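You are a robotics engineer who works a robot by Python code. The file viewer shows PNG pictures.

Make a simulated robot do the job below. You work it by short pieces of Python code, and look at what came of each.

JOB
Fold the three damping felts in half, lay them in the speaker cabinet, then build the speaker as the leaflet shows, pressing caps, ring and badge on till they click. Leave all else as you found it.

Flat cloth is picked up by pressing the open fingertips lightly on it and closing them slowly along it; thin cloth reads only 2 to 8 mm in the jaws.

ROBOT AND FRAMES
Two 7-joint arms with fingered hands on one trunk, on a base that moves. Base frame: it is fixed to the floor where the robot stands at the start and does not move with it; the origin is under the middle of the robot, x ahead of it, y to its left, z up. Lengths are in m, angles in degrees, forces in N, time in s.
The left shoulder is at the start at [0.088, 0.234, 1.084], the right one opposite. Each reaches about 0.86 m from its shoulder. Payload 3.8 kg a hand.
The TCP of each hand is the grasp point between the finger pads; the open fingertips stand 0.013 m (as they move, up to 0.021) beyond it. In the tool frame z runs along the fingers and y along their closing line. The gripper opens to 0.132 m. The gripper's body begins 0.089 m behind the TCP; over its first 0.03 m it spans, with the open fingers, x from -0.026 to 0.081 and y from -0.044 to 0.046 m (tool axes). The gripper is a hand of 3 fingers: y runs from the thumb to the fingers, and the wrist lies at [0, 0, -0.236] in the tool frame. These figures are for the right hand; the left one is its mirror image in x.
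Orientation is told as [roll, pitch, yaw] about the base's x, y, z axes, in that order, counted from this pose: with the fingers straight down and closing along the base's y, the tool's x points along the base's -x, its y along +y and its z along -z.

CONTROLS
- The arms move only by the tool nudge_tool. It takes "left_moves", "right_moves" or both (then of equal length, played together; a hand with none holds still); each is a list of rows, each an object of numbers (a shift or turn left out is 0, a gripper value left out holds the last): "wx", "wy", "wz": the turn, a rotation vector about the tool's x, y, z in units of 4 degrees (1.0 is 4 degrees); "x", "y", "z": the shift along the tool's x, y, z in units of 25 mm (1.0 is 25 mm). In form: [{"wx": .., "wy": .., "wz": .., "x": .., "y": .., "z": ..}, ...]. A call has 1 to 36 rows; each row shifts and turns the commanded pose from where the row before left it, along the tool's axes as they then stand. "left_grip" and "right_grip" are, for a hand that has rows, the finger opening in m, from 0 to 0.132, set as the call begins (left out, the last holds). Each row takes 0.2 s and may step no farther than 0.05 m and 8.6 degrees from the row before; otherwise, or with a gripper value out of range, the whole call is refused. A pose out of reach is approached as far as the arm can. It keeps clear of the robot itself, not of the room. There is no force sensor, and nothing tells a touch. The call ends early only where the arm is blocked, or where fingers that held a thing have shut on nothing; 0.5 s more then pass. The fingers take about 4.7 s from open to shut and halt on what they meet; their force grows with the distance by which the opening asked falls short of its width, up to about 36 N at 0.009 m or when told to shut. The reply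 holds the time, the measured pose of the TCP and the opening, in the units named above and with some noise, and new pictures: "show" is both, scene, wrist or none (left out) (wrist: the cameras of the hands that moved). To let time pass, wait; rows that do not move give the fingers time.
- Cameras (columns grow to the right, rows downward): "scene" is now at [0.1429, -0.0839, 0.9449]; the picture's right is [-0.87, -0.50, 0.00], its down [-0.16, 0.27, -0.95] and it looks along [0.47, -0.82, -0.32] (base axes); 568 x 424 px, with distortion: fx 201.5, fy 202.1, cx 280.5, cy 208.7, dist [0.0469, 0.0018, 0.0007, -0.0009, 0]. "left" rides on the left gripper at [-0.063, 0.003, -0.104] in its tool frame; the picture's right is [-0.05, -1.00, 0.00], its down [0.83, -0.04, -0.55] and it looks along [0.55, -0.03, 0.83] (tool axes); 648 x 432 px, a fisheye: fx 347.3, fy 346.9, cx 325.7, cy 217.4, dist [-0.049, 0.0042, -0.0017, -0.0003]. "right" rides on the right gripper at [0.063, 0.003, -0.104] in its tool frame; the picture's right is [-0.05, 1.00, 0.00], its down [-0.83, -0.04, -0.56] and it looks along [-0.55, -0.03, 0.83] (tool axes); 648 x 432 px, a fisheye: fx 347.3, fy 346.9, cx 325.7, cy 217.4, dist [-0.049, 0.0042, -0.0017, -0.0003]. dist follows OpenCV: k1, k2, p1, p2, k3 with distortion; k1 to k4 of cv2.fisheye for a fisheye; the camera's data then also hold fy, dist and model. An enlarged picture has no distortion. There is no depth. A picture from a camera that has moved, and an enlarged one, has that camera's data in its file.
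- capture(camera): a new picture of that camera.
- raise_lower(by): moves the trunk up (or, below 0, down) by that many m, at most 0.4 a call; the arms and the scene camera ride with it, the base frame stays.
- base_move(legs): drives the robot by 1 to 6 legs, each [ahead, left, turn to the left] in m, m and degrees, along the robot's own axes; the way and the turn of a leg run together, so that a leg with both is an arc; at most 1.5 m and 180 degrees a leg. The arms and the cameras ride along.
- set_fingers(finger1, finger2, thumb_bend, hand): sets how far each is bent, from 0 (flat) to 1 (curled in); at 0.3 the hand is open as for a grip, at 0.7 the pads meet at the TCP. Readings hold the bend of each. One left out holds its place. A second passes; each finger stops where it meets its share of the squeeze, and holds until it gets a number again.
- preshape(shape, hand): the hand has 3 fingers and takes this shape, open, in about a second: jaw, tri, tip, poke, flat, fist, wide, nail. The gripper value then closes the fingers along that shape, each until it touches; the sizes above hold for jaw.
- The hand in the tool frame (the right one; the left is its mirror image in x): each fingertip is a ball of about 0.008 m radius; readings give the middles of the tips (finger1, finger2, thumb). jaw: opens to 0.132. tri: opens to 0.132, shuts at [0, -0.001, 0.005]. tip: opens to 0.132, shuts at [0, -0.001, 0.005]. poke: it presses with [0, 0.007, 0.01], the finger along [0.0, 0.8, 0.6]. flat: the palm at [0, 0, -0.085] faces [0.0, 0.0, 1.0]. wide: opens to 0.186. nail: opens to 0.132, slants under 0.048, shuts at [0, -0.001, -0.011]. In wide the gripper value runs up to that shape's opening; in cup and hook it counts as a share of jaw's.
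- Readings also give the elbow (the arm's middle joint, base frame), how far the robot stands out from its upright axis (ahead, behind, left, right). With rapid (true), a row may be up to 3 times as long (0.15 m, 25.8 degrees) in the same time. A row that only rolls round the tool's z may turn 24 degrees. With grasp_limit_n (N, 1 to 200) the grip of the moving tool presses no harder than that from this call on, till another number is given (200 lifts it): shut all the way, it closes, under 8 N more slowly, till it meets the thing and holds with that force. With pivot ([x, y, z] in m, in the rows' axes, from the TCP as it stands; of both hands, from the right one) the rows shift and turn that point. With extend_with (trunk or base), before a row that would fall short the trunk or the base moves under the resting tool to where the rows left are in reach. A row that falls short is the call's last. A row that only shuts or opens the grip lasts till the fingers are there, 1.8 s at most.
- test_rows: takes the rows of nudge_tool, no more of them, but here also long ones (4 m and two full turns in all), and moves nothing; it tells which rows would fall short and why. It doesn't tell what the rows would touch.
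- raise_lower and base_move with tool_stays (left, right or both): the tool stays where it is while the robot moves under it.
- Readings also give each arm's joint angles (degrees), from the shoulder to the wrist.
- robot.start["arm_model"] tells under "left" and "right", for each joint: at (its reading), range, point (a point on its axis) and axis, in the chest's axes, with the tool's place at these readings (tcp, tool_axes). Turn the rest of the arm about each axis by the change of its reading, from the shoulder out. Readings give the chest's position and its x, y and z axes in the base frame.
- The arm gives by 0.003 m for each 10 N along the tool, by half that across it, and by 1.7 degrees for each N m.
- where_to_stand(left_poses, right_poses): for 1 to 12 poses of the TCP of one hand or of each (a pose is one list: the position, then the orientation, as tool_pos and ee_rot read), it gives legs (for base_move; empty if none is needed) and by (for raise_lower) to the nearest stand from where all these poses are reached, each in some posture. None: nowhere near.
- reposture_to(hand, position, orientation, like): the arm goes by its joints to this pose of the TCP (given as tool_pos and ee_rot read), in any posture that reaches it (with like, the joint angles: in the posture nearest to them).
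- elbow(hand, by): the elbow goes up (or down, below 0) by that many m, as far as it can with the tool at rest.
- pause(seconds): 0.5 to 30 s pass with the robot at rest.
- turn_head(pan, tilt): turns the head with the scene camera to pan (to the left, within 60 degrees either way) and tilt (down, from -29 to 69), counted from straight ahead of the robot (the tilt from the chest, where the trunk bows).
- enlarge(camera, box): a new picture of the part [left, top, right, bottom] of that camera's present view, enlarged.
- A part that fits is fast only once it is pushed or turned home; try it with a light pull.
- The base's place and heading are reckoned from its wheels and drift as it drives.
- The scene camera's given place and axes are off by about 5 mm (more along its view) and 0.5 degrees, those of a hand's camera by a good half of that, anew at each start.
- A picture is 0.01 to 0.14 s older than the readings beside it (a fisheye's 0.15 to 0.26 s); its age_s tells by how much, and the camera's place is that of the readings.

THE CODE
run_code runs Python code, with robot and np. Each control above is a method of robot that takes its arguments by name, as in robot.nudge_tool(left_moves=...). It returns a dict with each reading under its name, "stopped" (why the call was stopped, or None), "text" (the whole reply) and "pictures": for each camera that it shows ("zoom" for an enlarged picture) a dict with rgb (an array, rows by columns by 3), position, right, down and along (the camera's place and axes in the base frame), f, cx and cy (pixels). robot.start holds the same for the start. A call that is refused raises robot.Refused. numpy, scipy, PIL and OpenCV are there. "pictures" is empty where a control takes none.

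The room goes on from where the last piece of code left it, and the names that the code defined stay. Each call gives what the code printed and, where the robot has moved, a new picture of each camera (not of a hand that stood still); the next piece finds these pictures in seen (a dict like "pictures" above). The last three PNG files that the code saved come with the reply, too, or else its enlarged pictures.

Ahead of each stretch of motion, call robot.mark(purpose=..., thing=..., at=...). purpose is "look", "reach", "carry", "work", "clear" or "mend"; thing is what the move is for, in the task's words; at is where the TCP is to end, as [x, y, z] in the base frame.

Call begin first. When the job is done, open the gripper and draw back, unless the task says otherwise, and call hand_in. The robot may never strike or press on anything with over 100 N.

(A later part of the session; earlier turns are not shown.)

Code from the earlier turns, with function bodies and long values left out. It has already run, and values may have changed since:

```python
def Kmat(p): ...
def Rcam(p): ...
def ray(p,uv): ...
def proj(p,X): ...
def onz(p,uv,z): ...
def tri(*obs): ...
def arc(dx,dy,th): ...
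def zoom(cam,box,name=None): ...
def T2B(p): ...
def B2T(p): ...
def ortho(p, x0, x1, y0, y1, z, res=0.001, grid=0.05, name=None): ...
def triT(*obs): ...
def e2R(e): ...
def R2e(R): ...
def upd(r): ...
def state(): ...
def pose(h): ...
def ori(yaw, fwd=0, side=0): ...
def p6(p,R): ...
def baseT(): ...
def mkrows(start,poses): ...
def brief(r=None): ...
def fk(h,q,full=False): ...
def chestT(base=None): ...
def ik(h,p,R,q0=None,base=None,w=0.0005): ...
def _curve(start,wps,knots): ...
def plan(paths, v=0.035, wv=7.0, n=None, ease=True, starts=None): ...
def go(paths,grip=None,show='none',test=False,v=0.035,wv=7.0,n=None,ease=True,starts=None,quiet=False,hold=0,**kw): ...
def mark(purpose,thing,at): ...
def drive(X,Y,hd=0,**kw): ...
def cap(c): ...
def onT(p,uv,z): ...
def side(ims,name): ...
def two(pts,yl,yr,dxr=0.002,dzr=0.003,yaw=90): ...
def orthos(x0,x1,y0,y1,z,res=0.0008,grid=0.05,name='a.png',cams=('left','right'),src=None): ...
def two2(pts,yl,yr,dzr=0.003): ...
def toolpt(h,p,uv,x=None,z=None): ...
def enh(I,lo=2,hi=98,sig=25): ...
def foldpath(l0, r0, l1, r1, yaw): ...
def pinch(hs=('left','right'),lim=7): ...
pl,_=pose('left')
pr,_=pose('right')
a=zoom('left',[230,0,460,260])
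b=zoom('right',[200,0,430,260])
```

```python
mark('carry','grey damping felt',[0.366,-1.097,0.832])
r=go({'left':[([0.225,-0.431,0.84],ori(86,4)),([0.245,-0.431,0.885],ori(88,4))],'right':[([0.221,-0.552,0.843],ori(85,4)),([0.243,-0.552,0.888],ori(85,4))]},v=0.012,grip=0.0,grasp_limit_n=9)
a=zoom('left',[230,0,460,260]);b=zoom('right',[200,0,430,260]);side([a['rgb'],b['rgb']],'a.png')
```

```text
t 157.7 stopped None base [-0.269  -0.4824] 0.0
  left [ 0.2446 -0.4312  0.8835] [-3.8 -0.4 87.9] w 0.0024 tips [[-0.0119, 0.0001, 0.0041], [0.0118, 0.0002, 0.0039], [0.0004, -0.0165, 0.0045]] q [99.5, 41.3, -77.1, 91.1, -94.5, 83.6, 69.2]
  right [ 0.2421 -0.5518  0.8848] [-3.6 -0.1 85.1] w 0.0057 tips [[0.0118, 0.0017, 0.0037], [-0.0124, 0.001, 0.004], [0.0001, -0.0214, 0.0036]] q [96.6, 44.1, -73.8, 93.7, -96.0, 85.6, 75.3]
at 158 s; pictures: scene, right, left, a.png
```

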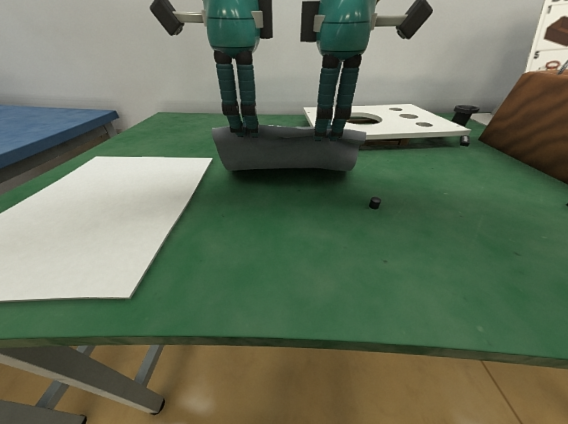

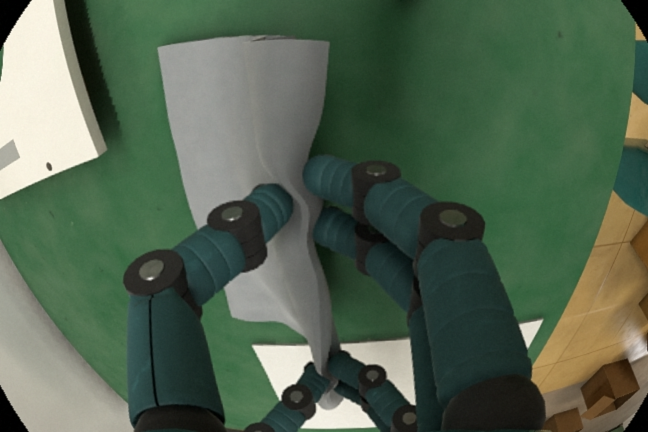

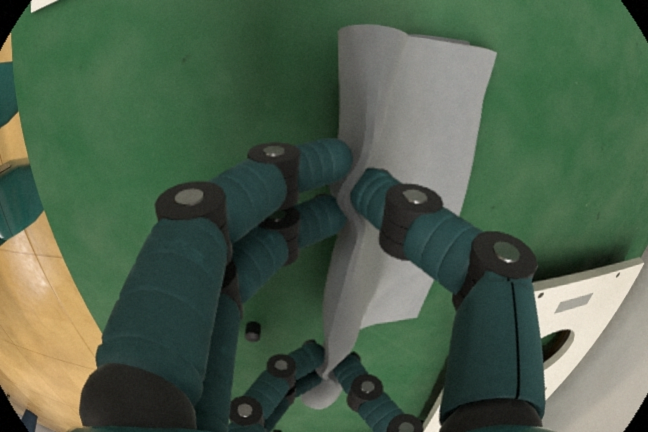

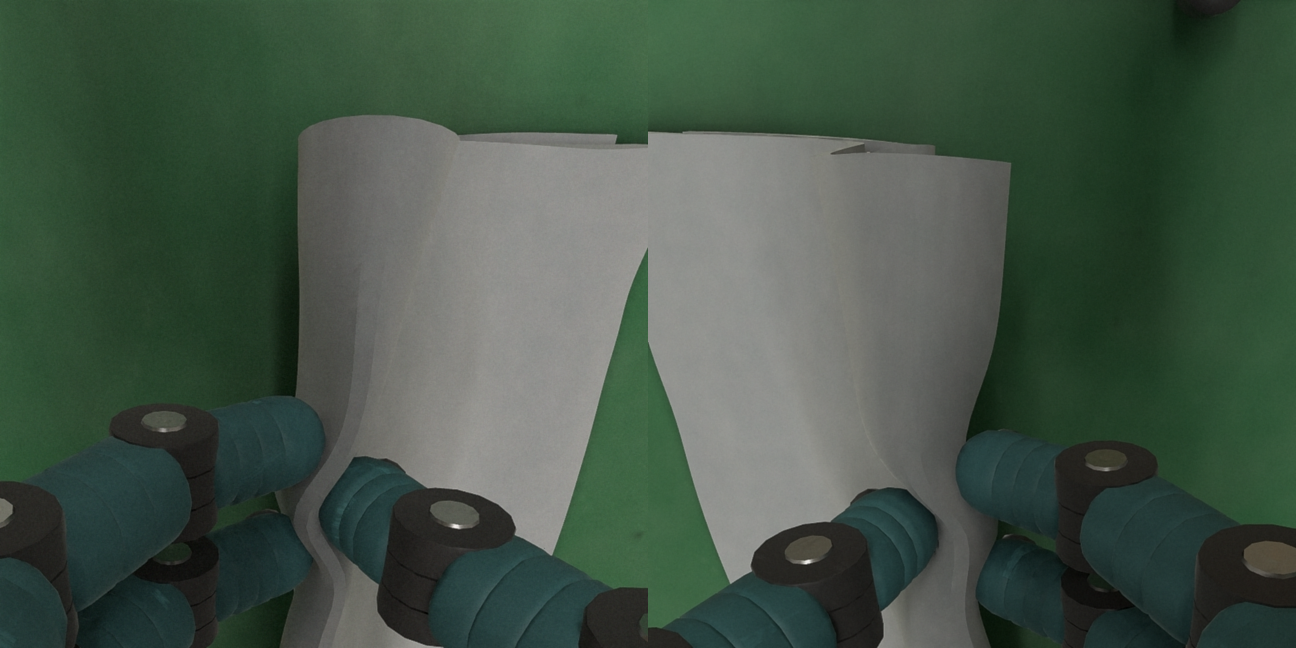

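```python
r=go({'left':[([0.235,-0.431,0.96],ori(91,2)),([0.135,-0.431,1.04],ori(96,0))],'right':[([0.234,-0.552,0.963],ori(85,2)),([0.135,-0.552,1.043],ori(84,0))]},v=0.018)
if not r['stopped']:
    r=drive(-0.258,-1.148)
    ps=orthos(0.1,0.55,-1.40,-0.92,0.92,res=0.0008,cams=('scene','left','right'))
```

```text
t 160.9 stopped None base [-0.269  -0.4824] 0.0
  left [ 0.1351 -0.4308  1.0397] [ 0.1  0.2 96.1] w 0.0012 tips [[-0.0119, 0.0001, 0.0041], [0.0122, -0.0001, 0.004], [0.0004, -0.0165, 0.0045]] q [112.3, 49.9, -66.9, 109.5, -74.2, 96.1, 92.2]
  right [ 0.1355 -0.5514  1.0432] [ 0.2 -0.1 83.9] w 0.0045 tips [[0.0117, 0.0003, 0.0052], [-0.0124, 0.001, 0.004], [0.0, -0.0197, 0.0037]] q [109.7, 52.3, -63.6, 111.0, -74.5, 98.7, 91.1]
t 167.1 stopped None base [-0.258  -1.1462] 0.0
  left [ 0.1449 -1.0967  1.0393] [ 0.2  0.1 96.2] w 0.0012 tips [[-0.0119, 0.0001, 0.0041], [0.0122, -0.0001, 0.004], [0.0004, -0.0165, 0.0045]] q [112.3, 49.8, -66.9, 109.4, -74.2, 96.2, 92.1]
  right [ 0.1456 -1.2173  1.0432] [ 0.3 -0.1 84.1] w 0.0045 tips [[0.0117, 0.0003, 0.0052], [-0.0124, 0.001, 0.004], [0.0, -0.0197, 0.0037]] q [109.7, 52.2, -63.6, 110.9, -74.5, 98.7, 91.1]
at 168 s; pictures: scene, right, left, a.png
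```

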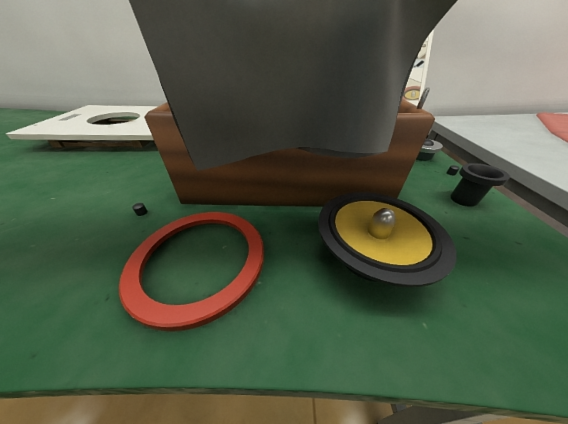

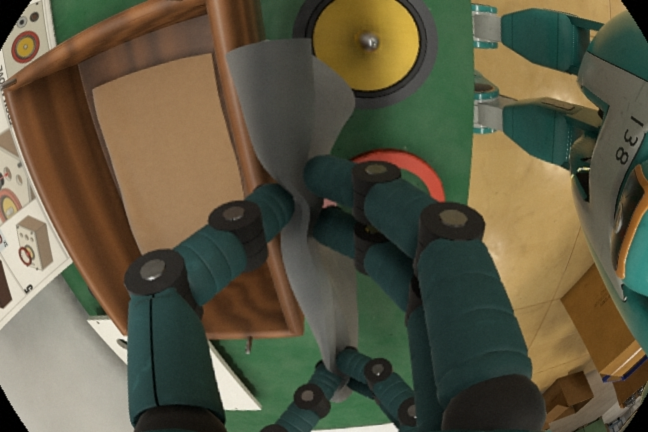

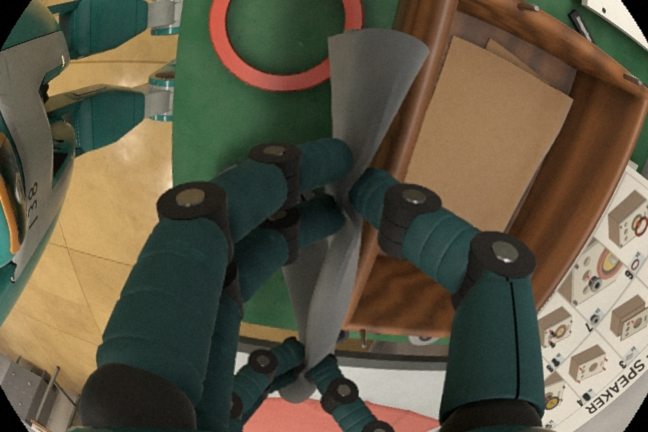

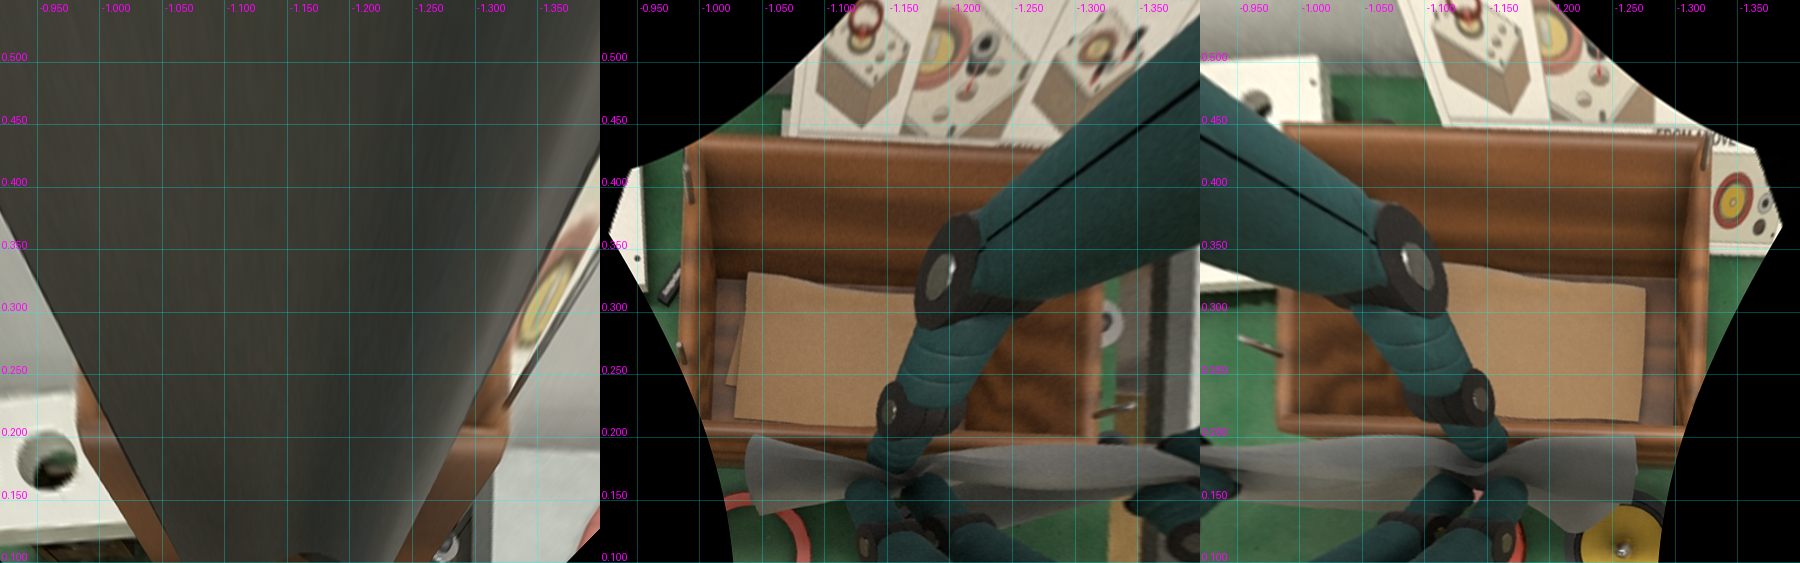

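```python
P=two2([(0.19,0.995,5,7),(0.255,0.957,12,7),(0.305,0.906,15,6),(0.337,0.864,14,4),(0.360,0.832,12,2)],-1.096,-1.217)
t=go(P,v=0.014,test=True)
if 'every row' in t['text']: r=go(P,v=0.014)
le,ri=orthos(0.15,0.5,-1.36,-0.95,0.806)
```

```text
24 rows: every row is in reach
left fingertips at the last pose, as now bent (base frame): [[0.374, -1.571, 0.828], [0.367, -1.594, 0.828], [0.385, -1.587, 0.832]]
right fingertips at the last pose, as now bent (base frame): [[0.326, -1.708, 0.83], [0.335, -1.686, 0.83], [0.349, -1.704, 0.835]]
t 173.5 stopped None base [-0.258  -1.1459] 0.0
  left [ 0.3596 -1.0946  0.8324] [-11.8   0.6  91.9] w 0.0003 tips [[-0.0119, 0.0001, 0.0041], [0.0125, -0.0005, 0.004], [0.0004, -0.0165, 0.0045]] q [96.6, 32.1, -79.3, 67.0, -102.6, 73.4, 59.5]
  right [ 0.36   -1.2154  0.8347] [-12.1  -0.6  88.1] w 0.0045 tips [[0.0122, 0.0007, 0.0036], [-0.0124, 0.001, 0.004], [0.0, -0.0197, 0.0037]] q [94.6, 34.8, -76.4, 69.7, -104.7, 74.9, 59.0]
at 174 s; pictures: scene, right, left, a.png
```

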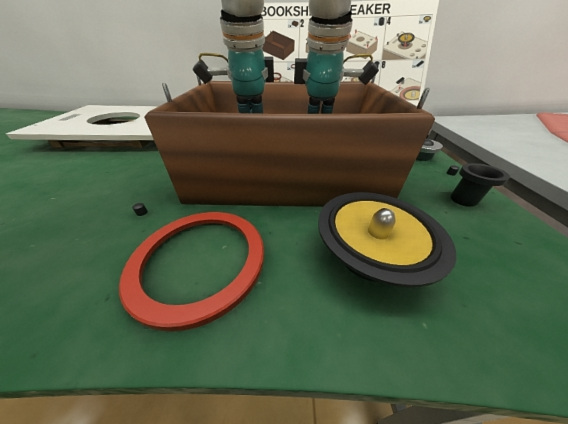

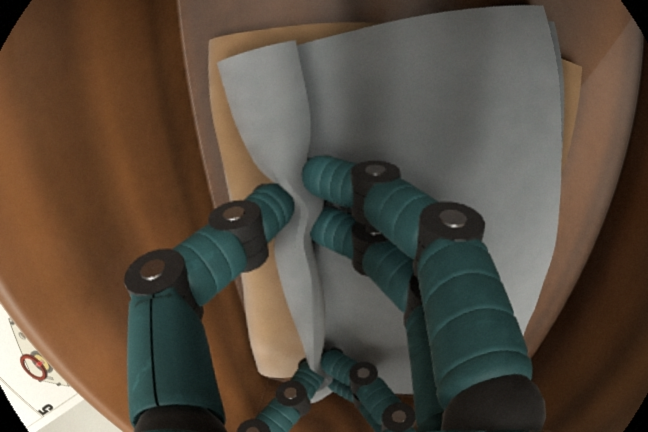

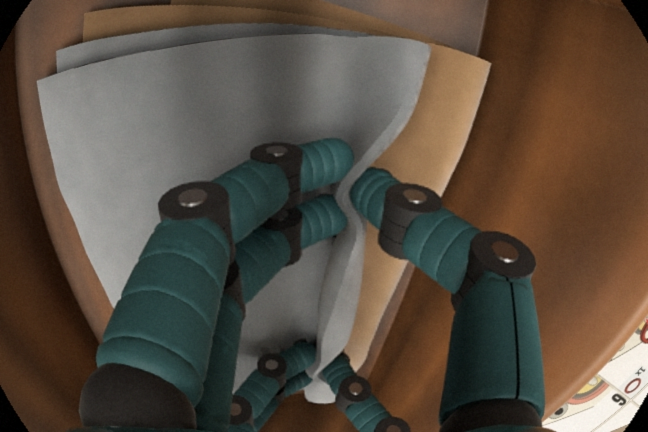

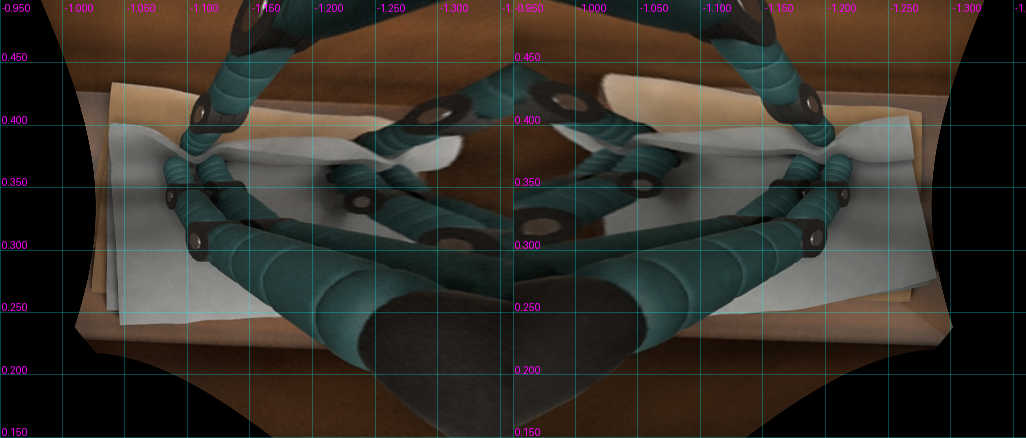

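```python
mark('clear','grey damping felt',[0.30,-1.09,1.0])
P=two2([(0.374,0.825,14,1)],-1.095,-1.216)
r=go(P,n=5,grip=0.036,quiet=True)
P=two2([(0.373,0.875,14,0),(0.35,0.94,10,0),(0.30,1.0,5,0)],-1.095,-1.216)
r=go(P,v=0.028)
le,ri=orthos(0.15,0.5,-1.36,-0.95,0.808)
```

```text
t 177.5 stopped None base [-0.258  -1.1459] 0.0
  left [ 0.3002 -1.0952  0.9983] [-5.2  0.  90. ] w 0.0354 tips [[-0.0124, 0.0253, 0.0062], [0.0119, 0.0265, 0.0054], [0.0007, -0.0273, 0.0043]] q [108.9, 40.3, -71.5, 78.6, -88.0, 92.7, 61.9]
  right [ 0.2986 -1.2167  1.0008] [-5.4 -0.1 89.9] w 0.0351 tips [[0.0121, 0.0255, 0.005], [-0.0121, 0.0262, 0.0053], [0.0, -0.0266, 0.0042]] q [107.2, 43.4, -69.6, 81.5, -88.8, 93.7, 61.8]
at 178 s; pictures: scene, right, left, a.png
```

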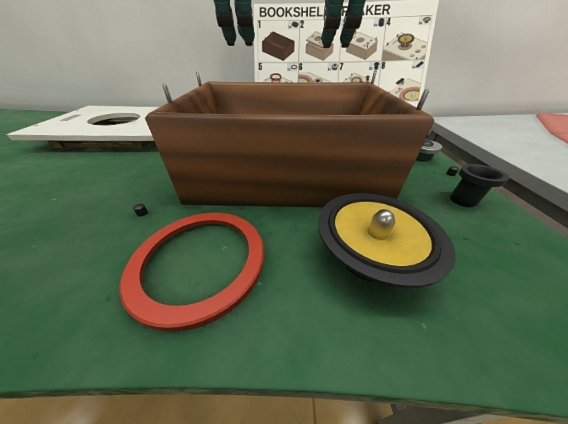

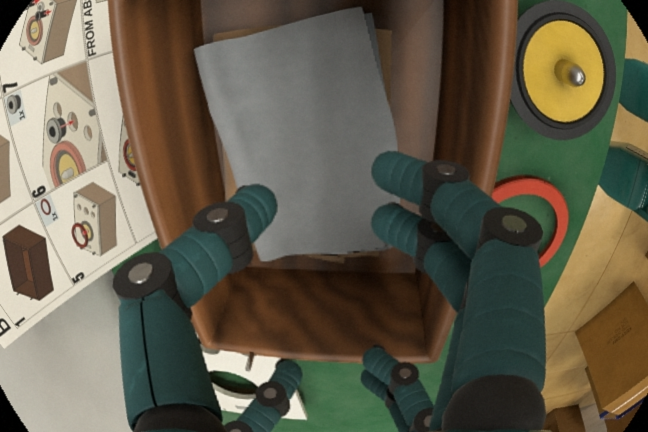

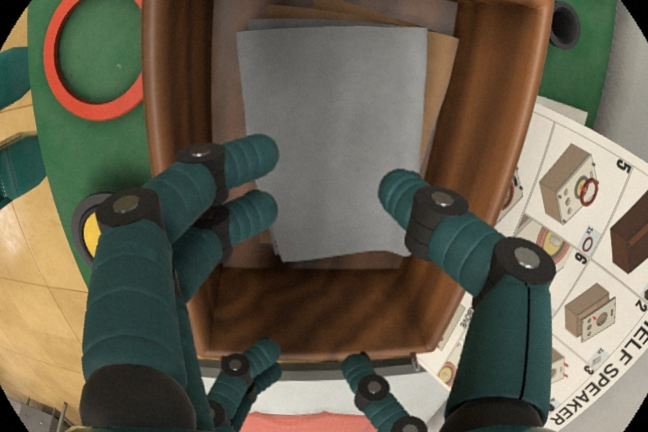

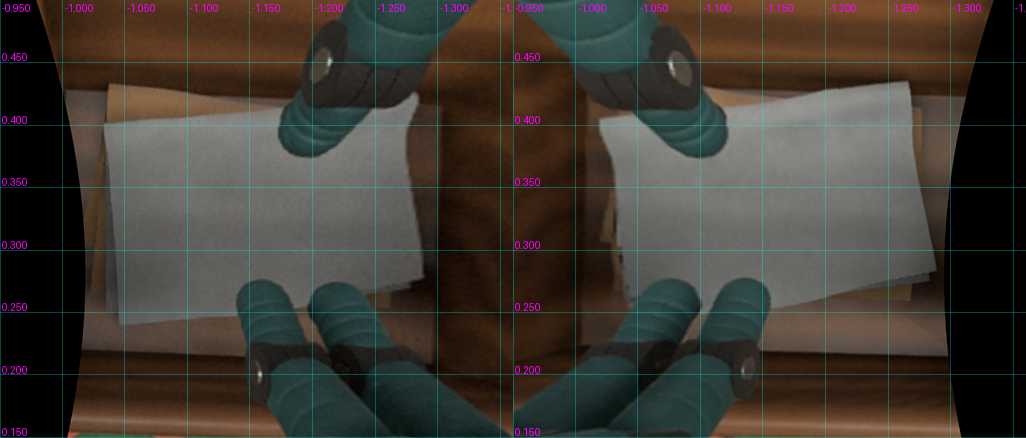

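```python
mark('reach','white damping felt',[0.05,-0.125,0.794])
r=drive(-0.28,-0.197)
S11={c:cap(c) for c in ('scene','left','right')}
orthos(-0.03,0.40,-0.40,0.0,0.782,cams=('scene','left','right'),src=S11);
```

```text
t 186.0 stopped None base [-0.283  -0.1751] 0.9000000000000021
  left [ 0.2731 -0.1207  0.9981] [-5.2  0.1 90.3] w 0.0354 tips [[-0.0124, 0.0253, 0.0062], [0.0119, 0.0265, 0.0054], [0.0007, -0.0273, 0.0043]] q [108.9, 40.3, -71.5, 78.5, -88.0, 92.7, 61.8]
  right [ 0.2726 -0.2416  1.0012] [-5.4  0.  90.2] w 0.0351 tips [[0.0121, 0.0255, 0.005], [-0.0121, 0.0262, 0.0053], [0.0, -0.0266, 0.0042]] q [107.3, 43.2, -69.6, 81.2, -88.8, 93.8, 61.7]
at 186 s; pictures: scene, right, left, a.png
```

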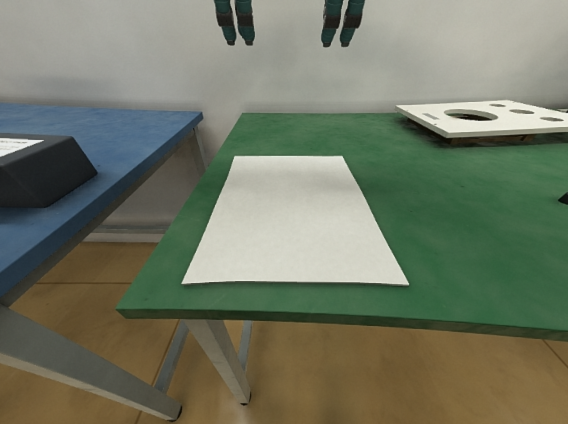

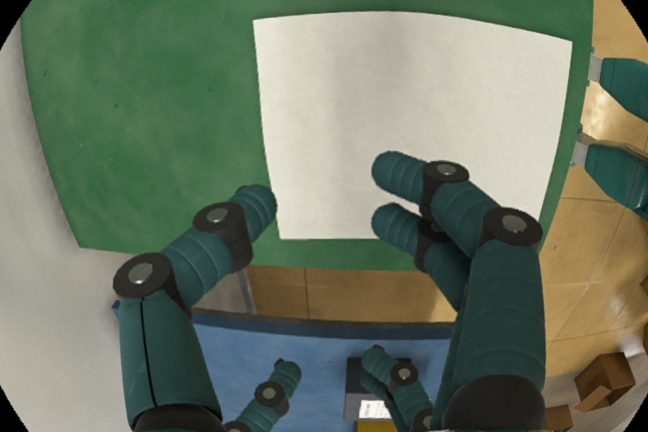

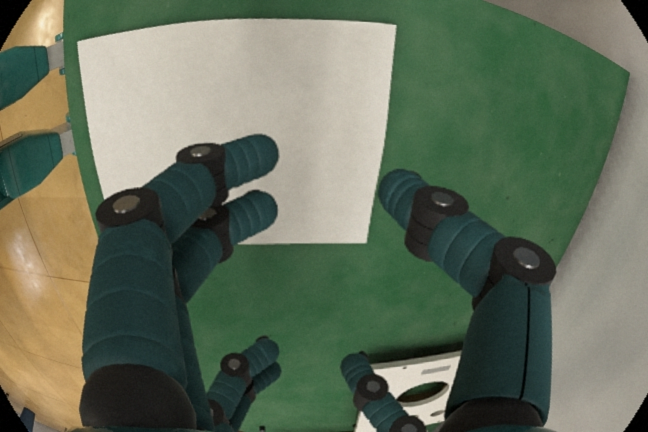

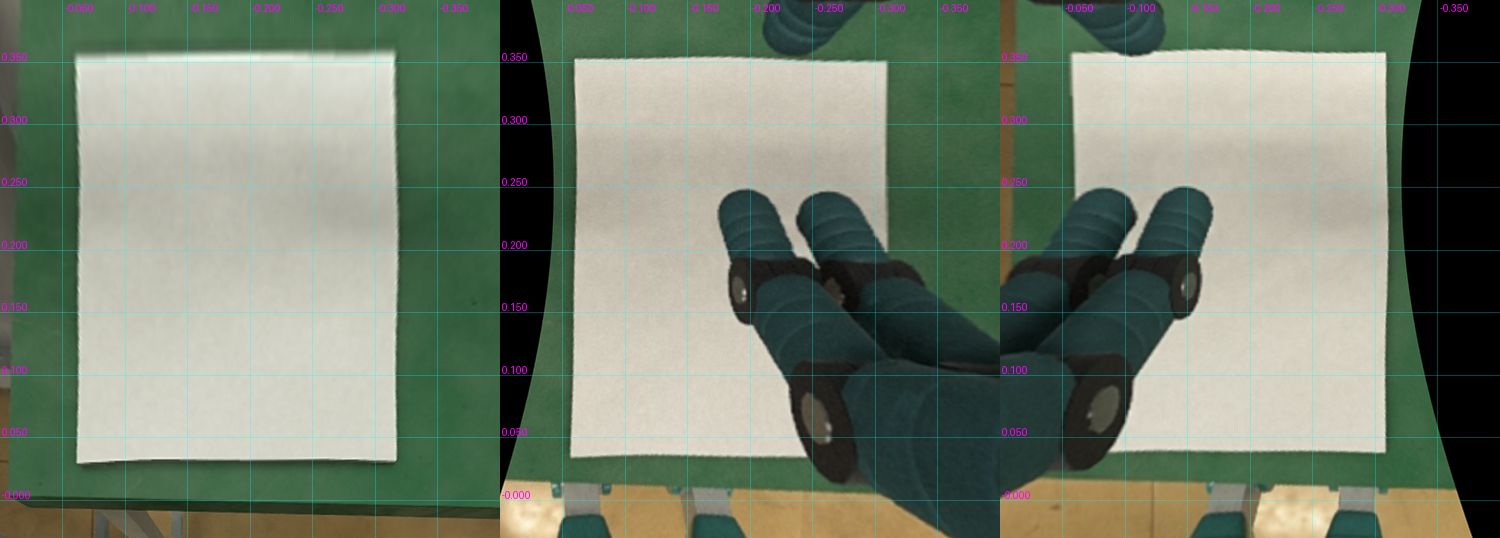

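```python
P={'left':[([0.125,-0.114,0.90],ori(90,2)),([0.056,-0.113,0.825],ori(90,2.5)),([0.053,-0.113,0.7918],ori(90,2.5))],'right':[([0.127,-0.250,0.903],ori(90,2)),([0.060,-0.253,0.828],ori(90,2.5)),([0.057,-0.253,0.795],ori(90,2.5))]}
F=foldpath((0.053,-0.113),(0.057,-0.253),(0.320,-0.115),(0.325,-0.254),90)
allp={h:P[h]+F[h]+[([0.36,F[h][-1][0][1],0.803],ori(90,5))] for h in P}
t=go(allp,test=True,v=0.04)
if 'every row' in t['text']:
    r=go(P,v=0.028,grip=0.037)
    a=cap('left');b=cap('right');side([a['rgb'],b['rgb']],'b.png')
    r=pinch()
    a=zoom('left',[230,110,430,280]);b=zoom('right',[230,110,430,280]);side([a['rgb'],b['rgb']],'a.png')
```

```text
20 rows: every row is in reach
left fingertips at the last pose, as now bent (base frame): [[0.67, -0.637, 0.795], [0.662, -0.66, 0.796], [0.716, -0.666, 0.802]]
right fingertips at the last pose, as now bent (base frame): [[0.617, -0.791, 0.796], [0.625, -0.768, 0.796], [0.671, -0.797, 0.801]]
t 189.1 stopped None base [-0.2829 -0.1753] 0.9000000000000021
  left [ 0.0517 -0.1139  0.7942] [-2.2  0.2 90.1] w 0.0363 tips [[-0.0116, 0.0261, 0.0047], [0.0119, 0.0265, 0.0054], [-0.0002, -0.0275, 0.0041]] q [87.0, 43.8, -84.1, 123.6, -110.9, 80.9, 100.1]
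  right [ 0.0563 -0.2534  0.797 ] [-2.5 -0.1 90.1] w 0.0354 tips [[0.0121, 0.0255, 0.005], [-0.0121, 0.0262, 0.0053], [0.0, -0.0266, 0.0042]] q [84.7, 47.3, -81.9, 125.4, -111.5, 82.1, 98.4]
t 192.7 stopped None base [-0.2829 -0.1753] 0.9000000000000021
  left [ 0.0538 -0.1145  0.7935] [-2.8 -0.1 90. ] w 0.0051 tips [[-0.012, -0.0006, 0.0051], [0.0118, 0.0011, 0.0036], [-0.0007, -0.0192, 0.0038]] q [87.2, 43.4, -84.3, 123.5, -111.5, 81.4, 100.5]
  right [ 0.0574 -0.2528  0.7963] [-2.8 -0.2 90.1] w 0.0072 tips [[0.0117, -0.0007, 0.0038], [-0.0122, -0.0029, 0.0035], [-0.0003, -0.0208, 0.0035]] q [84.7, 47.2, -81.9, 125.5, -111.9, 82.1, 98.6]
at 193 s; pictures: scene, right, left, b.png, a.png
```

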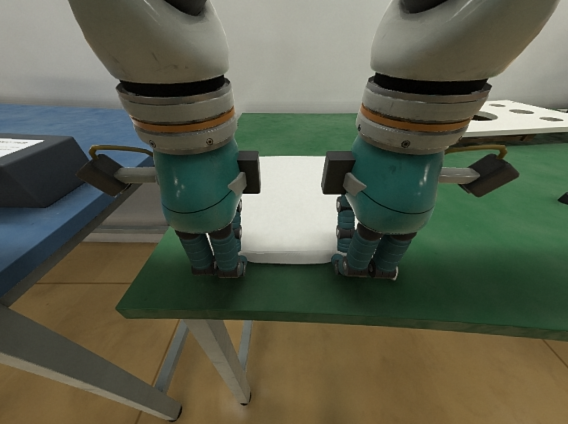

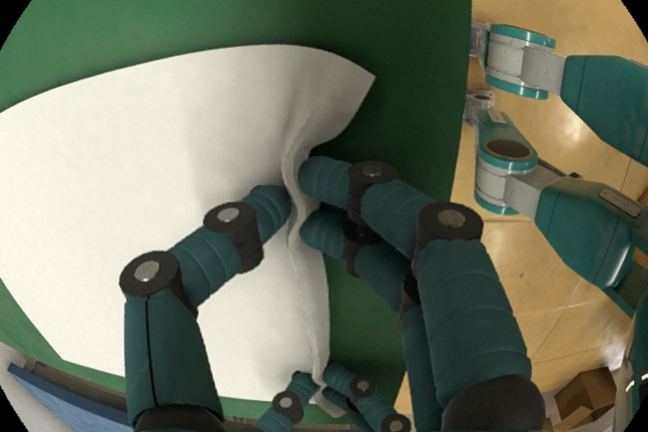

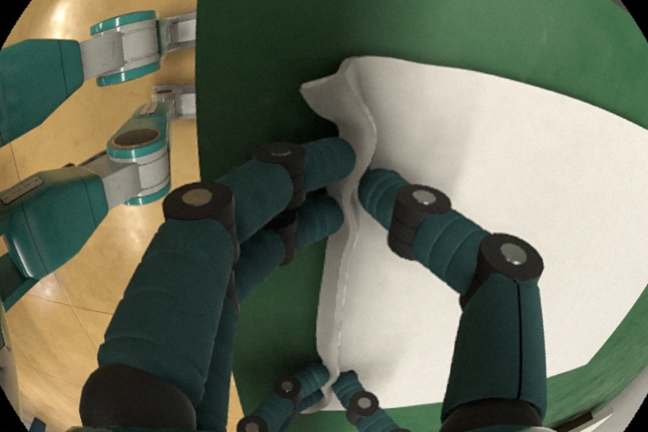

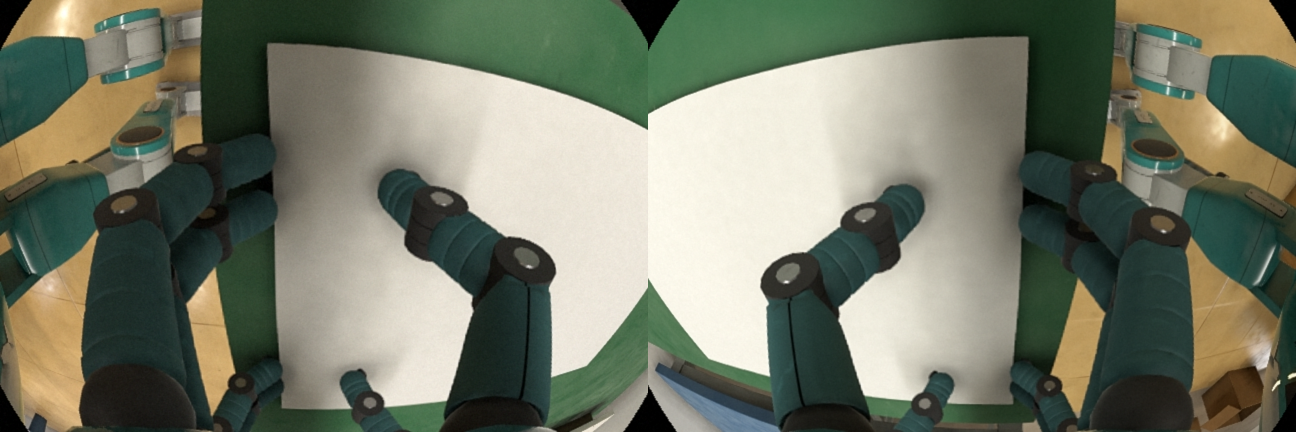

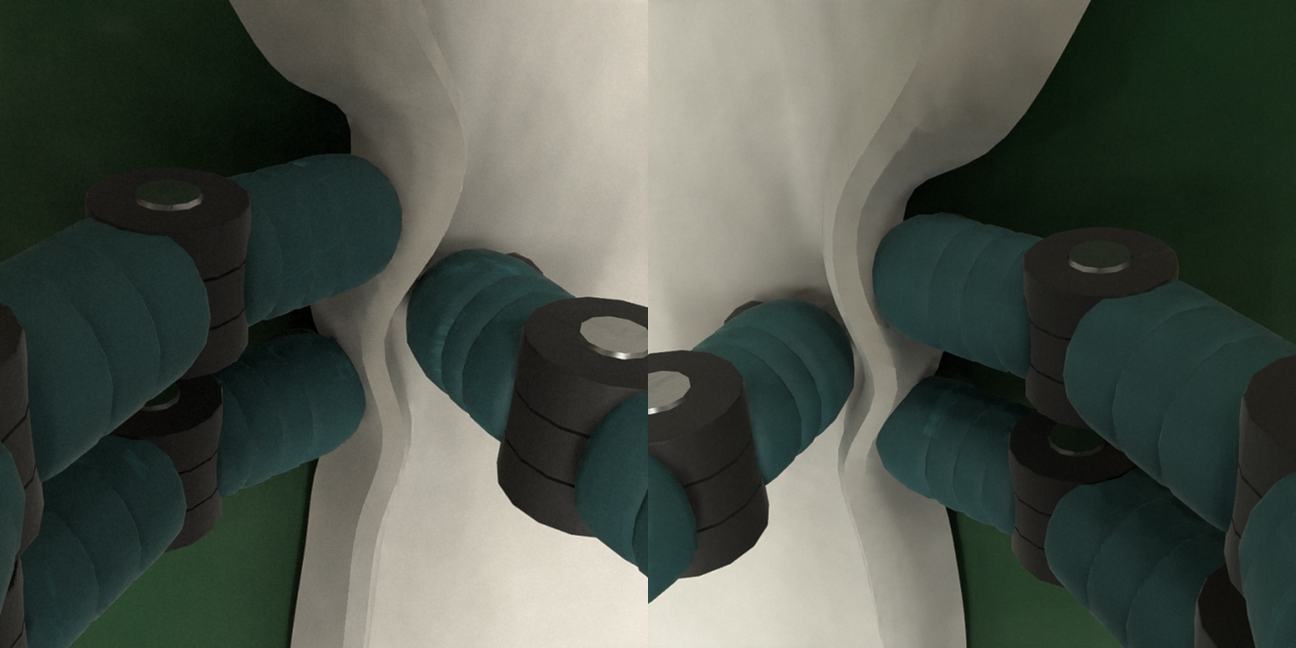

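```python
mark('work','white damping felt',[0.32,-0.116,0.807])
F=foldpath((0.054,-0.1152),(0.057,-0.2522),(0.318,-0.116),(0.323,-0.2525),90)
for h in F: F[h]=[([p[0],p[1],p[2]+0.002-(0.008 if i in(1,2) else 0)],R) for i,(p,R) in enumerate(F[h])]
r=go(F,v=0.016)
le,ri=orthos(0.1,0.42,-0.38,0.0,0.783)
```

```text
t 198.3 stopped None base [-0.2829 -0.1753] 0.9000000000000021
  left [ 0.3169 -0.1149  0.8048] [ 0.  -0.2 89.9] w 0.0039 tips [[-0.012, -0.0006, 0.0051], [0.0121, 0.0001, 0.004], [0.0002, -0.0164, 0.0027]] q [94.8, 25.4, -77.7, 51.1, -93.9, 79.4, 44.9]
  right [ 0.3227 -0.253   0.8084] [ 0.5  0.  89.8] w 0.0063 tips [[0.0117, -0.0007, 0.0038], [-0.0122, -0.0029, 0.0035], [0.0004, -0.0189, 0.0031]] q [93.6, 28.3, -75.5, 52.1, -94.8, 80.7, 43.9]
at 199 s; pictures: scene, right, left, a.png
```

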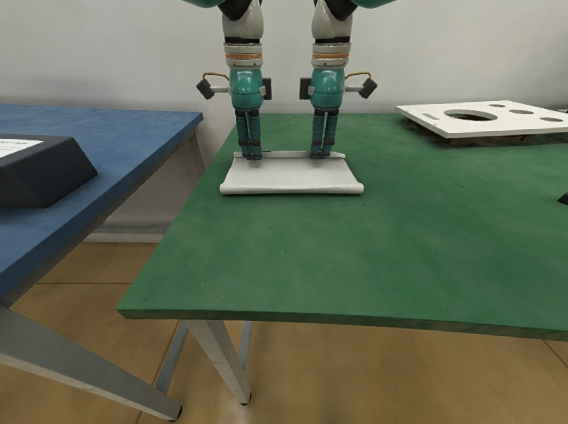

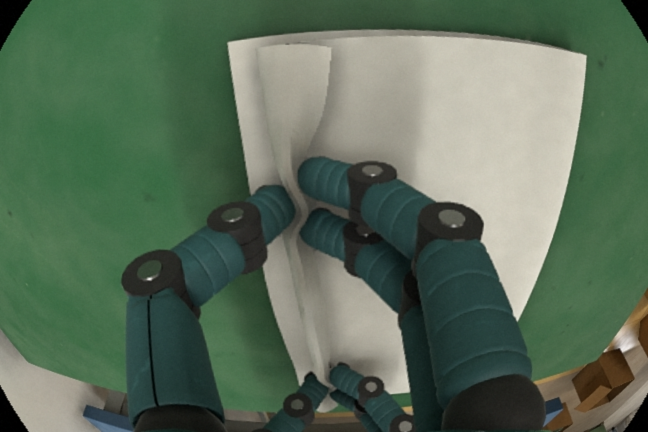

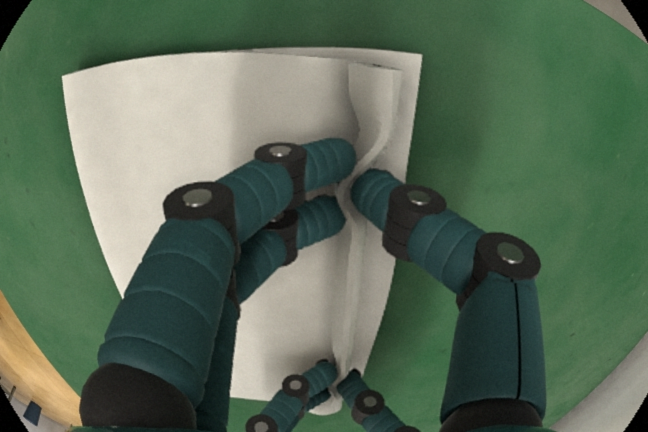

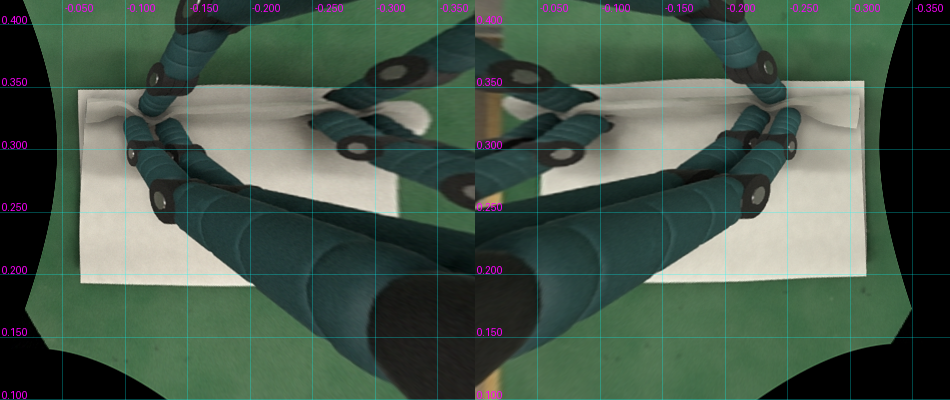

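```python
mark('clear','white damping felt',[0.22,-0.122,0.865])
r=go({'left':[([0.340,-0.115,0.803],ori(90,3)),([0.360,-0.115,0.805],ori(90,5))],'right':[([0.345,-0.253,0.806],ori(90,3)),([0.364,-0.253,0.809],ori(90,5))]},n=7,grip=0.036,quiet=True)
mark('reach','white damping felt',[0.21,-0.124,0.794])
r=go({'left':[([0.355,-0.116,0.845],ori(90,5)),([0.22,-0.124,0.865],ori(90,4))],'right':[([0.358,-0.252,0.848],ori(90,5)),([0.224,-0.246,0.868],ori(90,4))]},v=0.025)
le,ri=orthos(0.1,0.42,-0.38,0.0,0.786)
```

```text
t 202.7 stopped None base [-0.2829 -0.1753] 0.9000000000000021
  left [ 0.2196 -0.1233  0.8651] [-4.3  0.  90.2] w 0.036 tips [[-0.0124, 0.0259, 0.0049], [0.0123, 0.0267, 0.0047], [0.0001, -0.027, 0.0037]] q [96.8, 40.8, -77.4, 92.5, -97.3, 82.1, 72.5]
  right [ 0.2237 -0.2452  0.8675] [-4.3  0.2 89.8] w 0.0369 tips [[0.0123, 0.0257, 0.0052], [-0.0124, 0.0261, 0.0053], [0.0, -0.0272, 0.0042]] q [94.7, 43.9, -75.1, 94.3, -98.2, 83.6, 71.5]
at 203 s; pictures: scene, right, left, a.png
```

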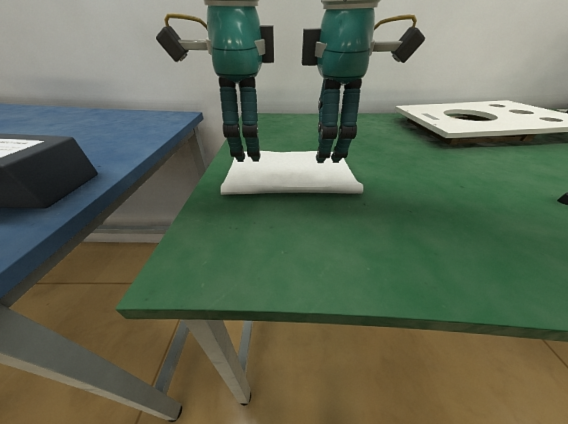

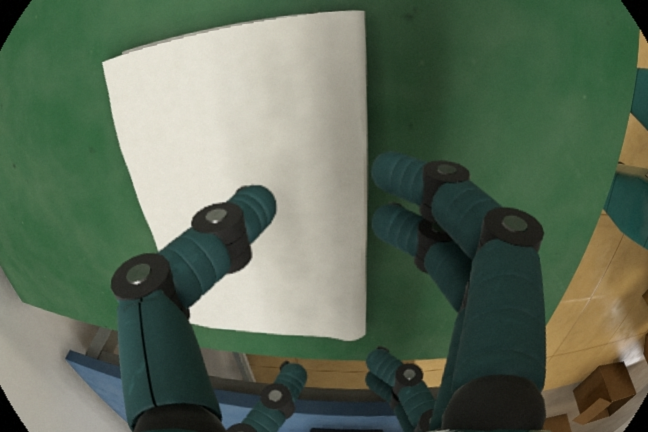

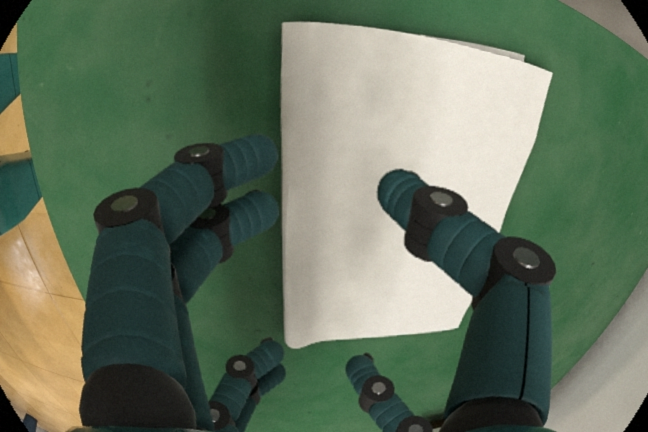

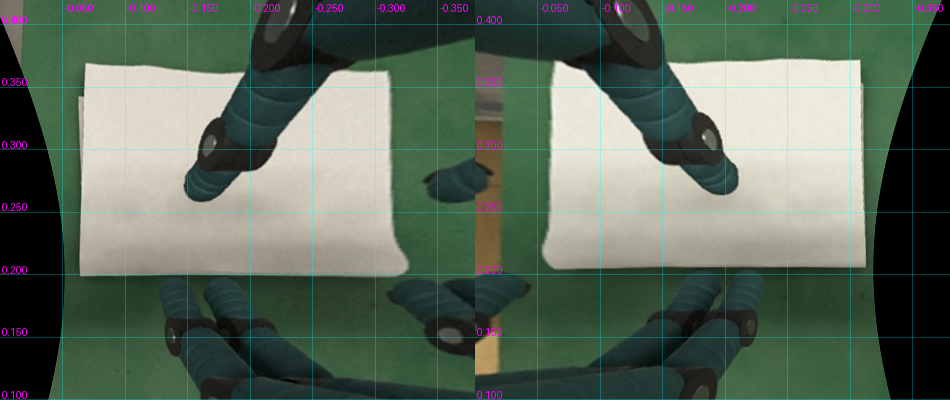

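```python
r=go({'left':[([0.212,-0.126,0.82],ori(90,4)),([0.212,-0.126,0.7932],ori(90,4))],'right':[([0.217,-0.248,0.823],ori(90,4)),([0.217,-0.248,0.7962],ori(90,4))]},v=0.018,grip=0.032)
r=pinch()
a=zoom('left',[230,0,460,260]);b=zoom('right',[200,0,430,260]);side([a['rgb'],b['rgb']],'a.png')
```

```text
t 204.4 stopped None base [-0.2829 -0.1753] 0.9000000000000021
  left [ 0.2121 -0.1265  0.7947] [-3.9  0.  90.1] w 0.0333 tips [[-0.0113, 0.025, 0.0043], [0.0126, 0.0236, 0.0048], [-0.0003, -0.025, 0.0037]] q [91.8, 37.5, -81.8, 89.8, -102.4, 76.1, 73.1]
  right [ 0.2178 -0.2477  0.7982] [-3.9  0.1 89.8] w 0.0324 tips [[0.0124, 0.0245, 0.0046], [-0.0117, 0.0223, 0.0058], [-0.0004, -0.0257, 0.0048]] q [89.7, 41.6, -79.6, 91.9, -103.1, 77.2, 71.6]
t 206.6 stopped None base [-0.2828 -0.1753] 0.9000000000000021
  left [ 0.2135 -0.1267  0.795 ] [-4.1  0.1 90.1] w 0.0084 tips [[-0.0119, 0.0022, 0.0046], [0.0116, 0.0013, 0.0049], [0.0, -0.0234, 0.0046]] q [91.9, 37.6, -81.8, 89.9, -102.5, 76.0, 73.2]
  right [ 0.219  -0.2476  0.7982] [-4.1  0.1 89.7] w 0.0108 tips [[0.0124, 0.0032, 0.0045], [-0.012, 0.0017, 0.0051], [0.0003, -0.0239, 0.0021]] q [89.8, 41.7, -79.6, 92.0, -103.3, 77.1, 71.8]
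at 207 s; pictures: scene, right, left, a.png
```

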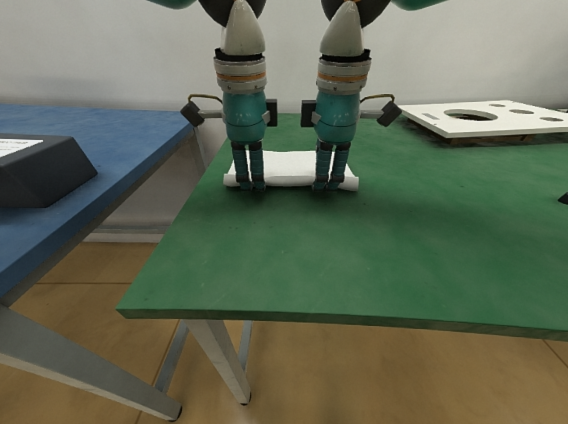

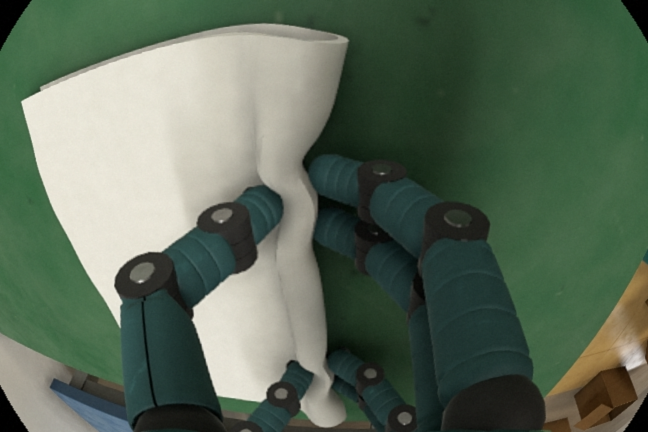

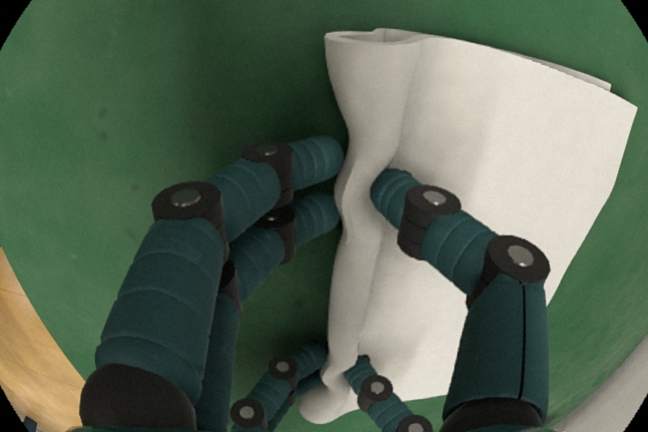

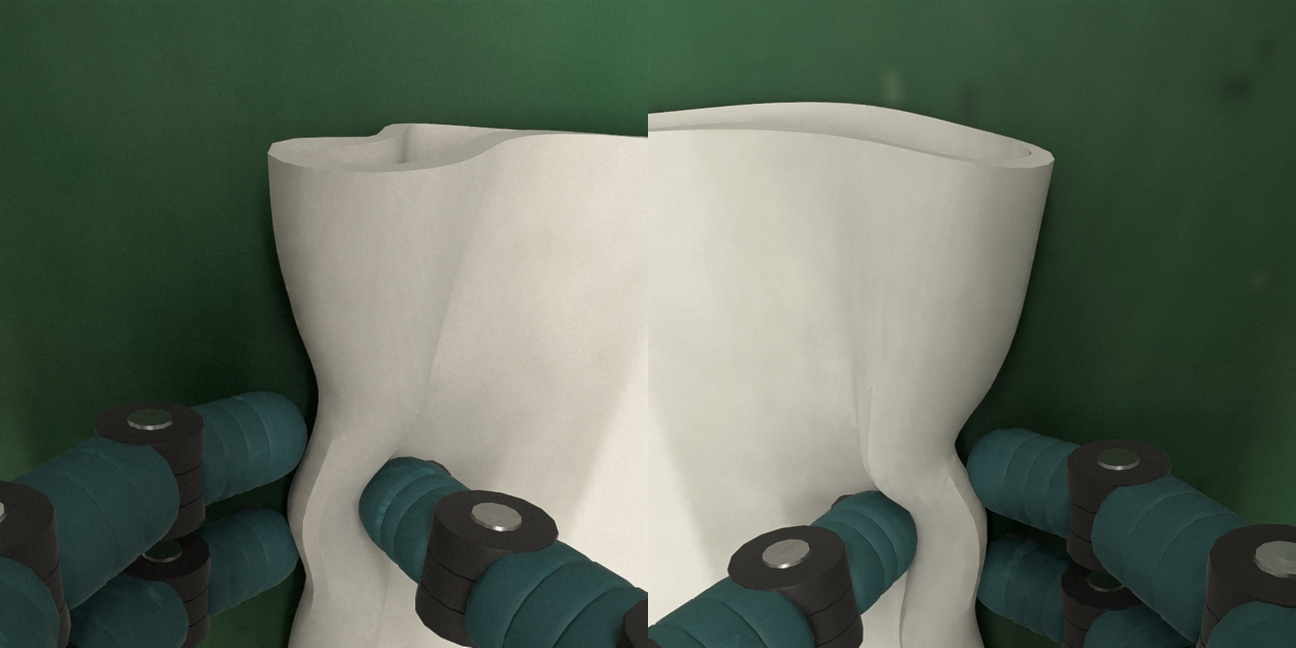

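```python
mark('carry','white damping felt',[0.36,-1.096,0.84])
r=go({'left':[([0.225,-0.127,0.845],ori(91,4)),([0.232,-0.127,0.955],ori(93,2)),([0.12,-0.127,1.04],ori(96,0))],'right':[([0.229,-0.248,0.848],ori(90,4)),([0.233,-0.248,0.958],ori(88,2)),([0.122,-0.248,1.043],ori(86,0))]},v=0.017,grip=0.0,grasp_limit_n=9)
if not r['stopped']:
    r=drive(-0.258,-1.139)
    ps=orthos(0.1,0.55,-1.40,-0.92,0.92,res=0.0008,cams=('scene','left','right'))
```

```text
t 211.1 stopped None base [-0.2829 -0.1753] 0.9000000000000021
  left [ 0.1209 -0.1276  1.0395] [ 0.3  0.  95.3] w 0.0072 tips [[-0.0119, 0.0022, 0.0046], [0.0125, 0.0, 0.005], [0.0004, -0.0224, 0.0037]] q [111.1, 48.2, -65.6, 108.0, -75.3, 97.5, 90.9]
  right [ 0.1217 -0.2494  1.0421] [-0.1 -0.3 86.7] w 0.0084 tips [[0.0121, 0.0007, 0.005], [-0.012, 0.0017, 0.0051], [0.0001, -0.0224, 0.0041]] q [108.8, 53.2, -63.4, 111.3, -75.2, 98.5, 88.0]
t 219.8 stopped None base [-0.2649 -1.1473] -0.29999999999999716
  left [ 0.1397 -1.1003  1.0391] [ 0.3  0.  94.5] w 0.0072 tips [[-0.0119, 0.0022, 0.0046], [0.0125, 0.0, 0.005], [0.0004, -0.0224, 0.0037]] q [111.0, 48.2, -65.6, 108.0, -75.2, 97.5, 90.9]
  right [ 0.1389 -1.2221  1.0423] [-0.  -0.3 85.9] w 0.0084 tips [[0.0121, 0.0007, 0.005], [-0.012, 0.0017, 0.0051], [0.0001, -0.0224, 0.0041]] q [108.8, 53.2, -63.4, 111.3, -75.0, 98.6, 87.9]
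at 221 s; pictures: scene, right, left, a.png
```

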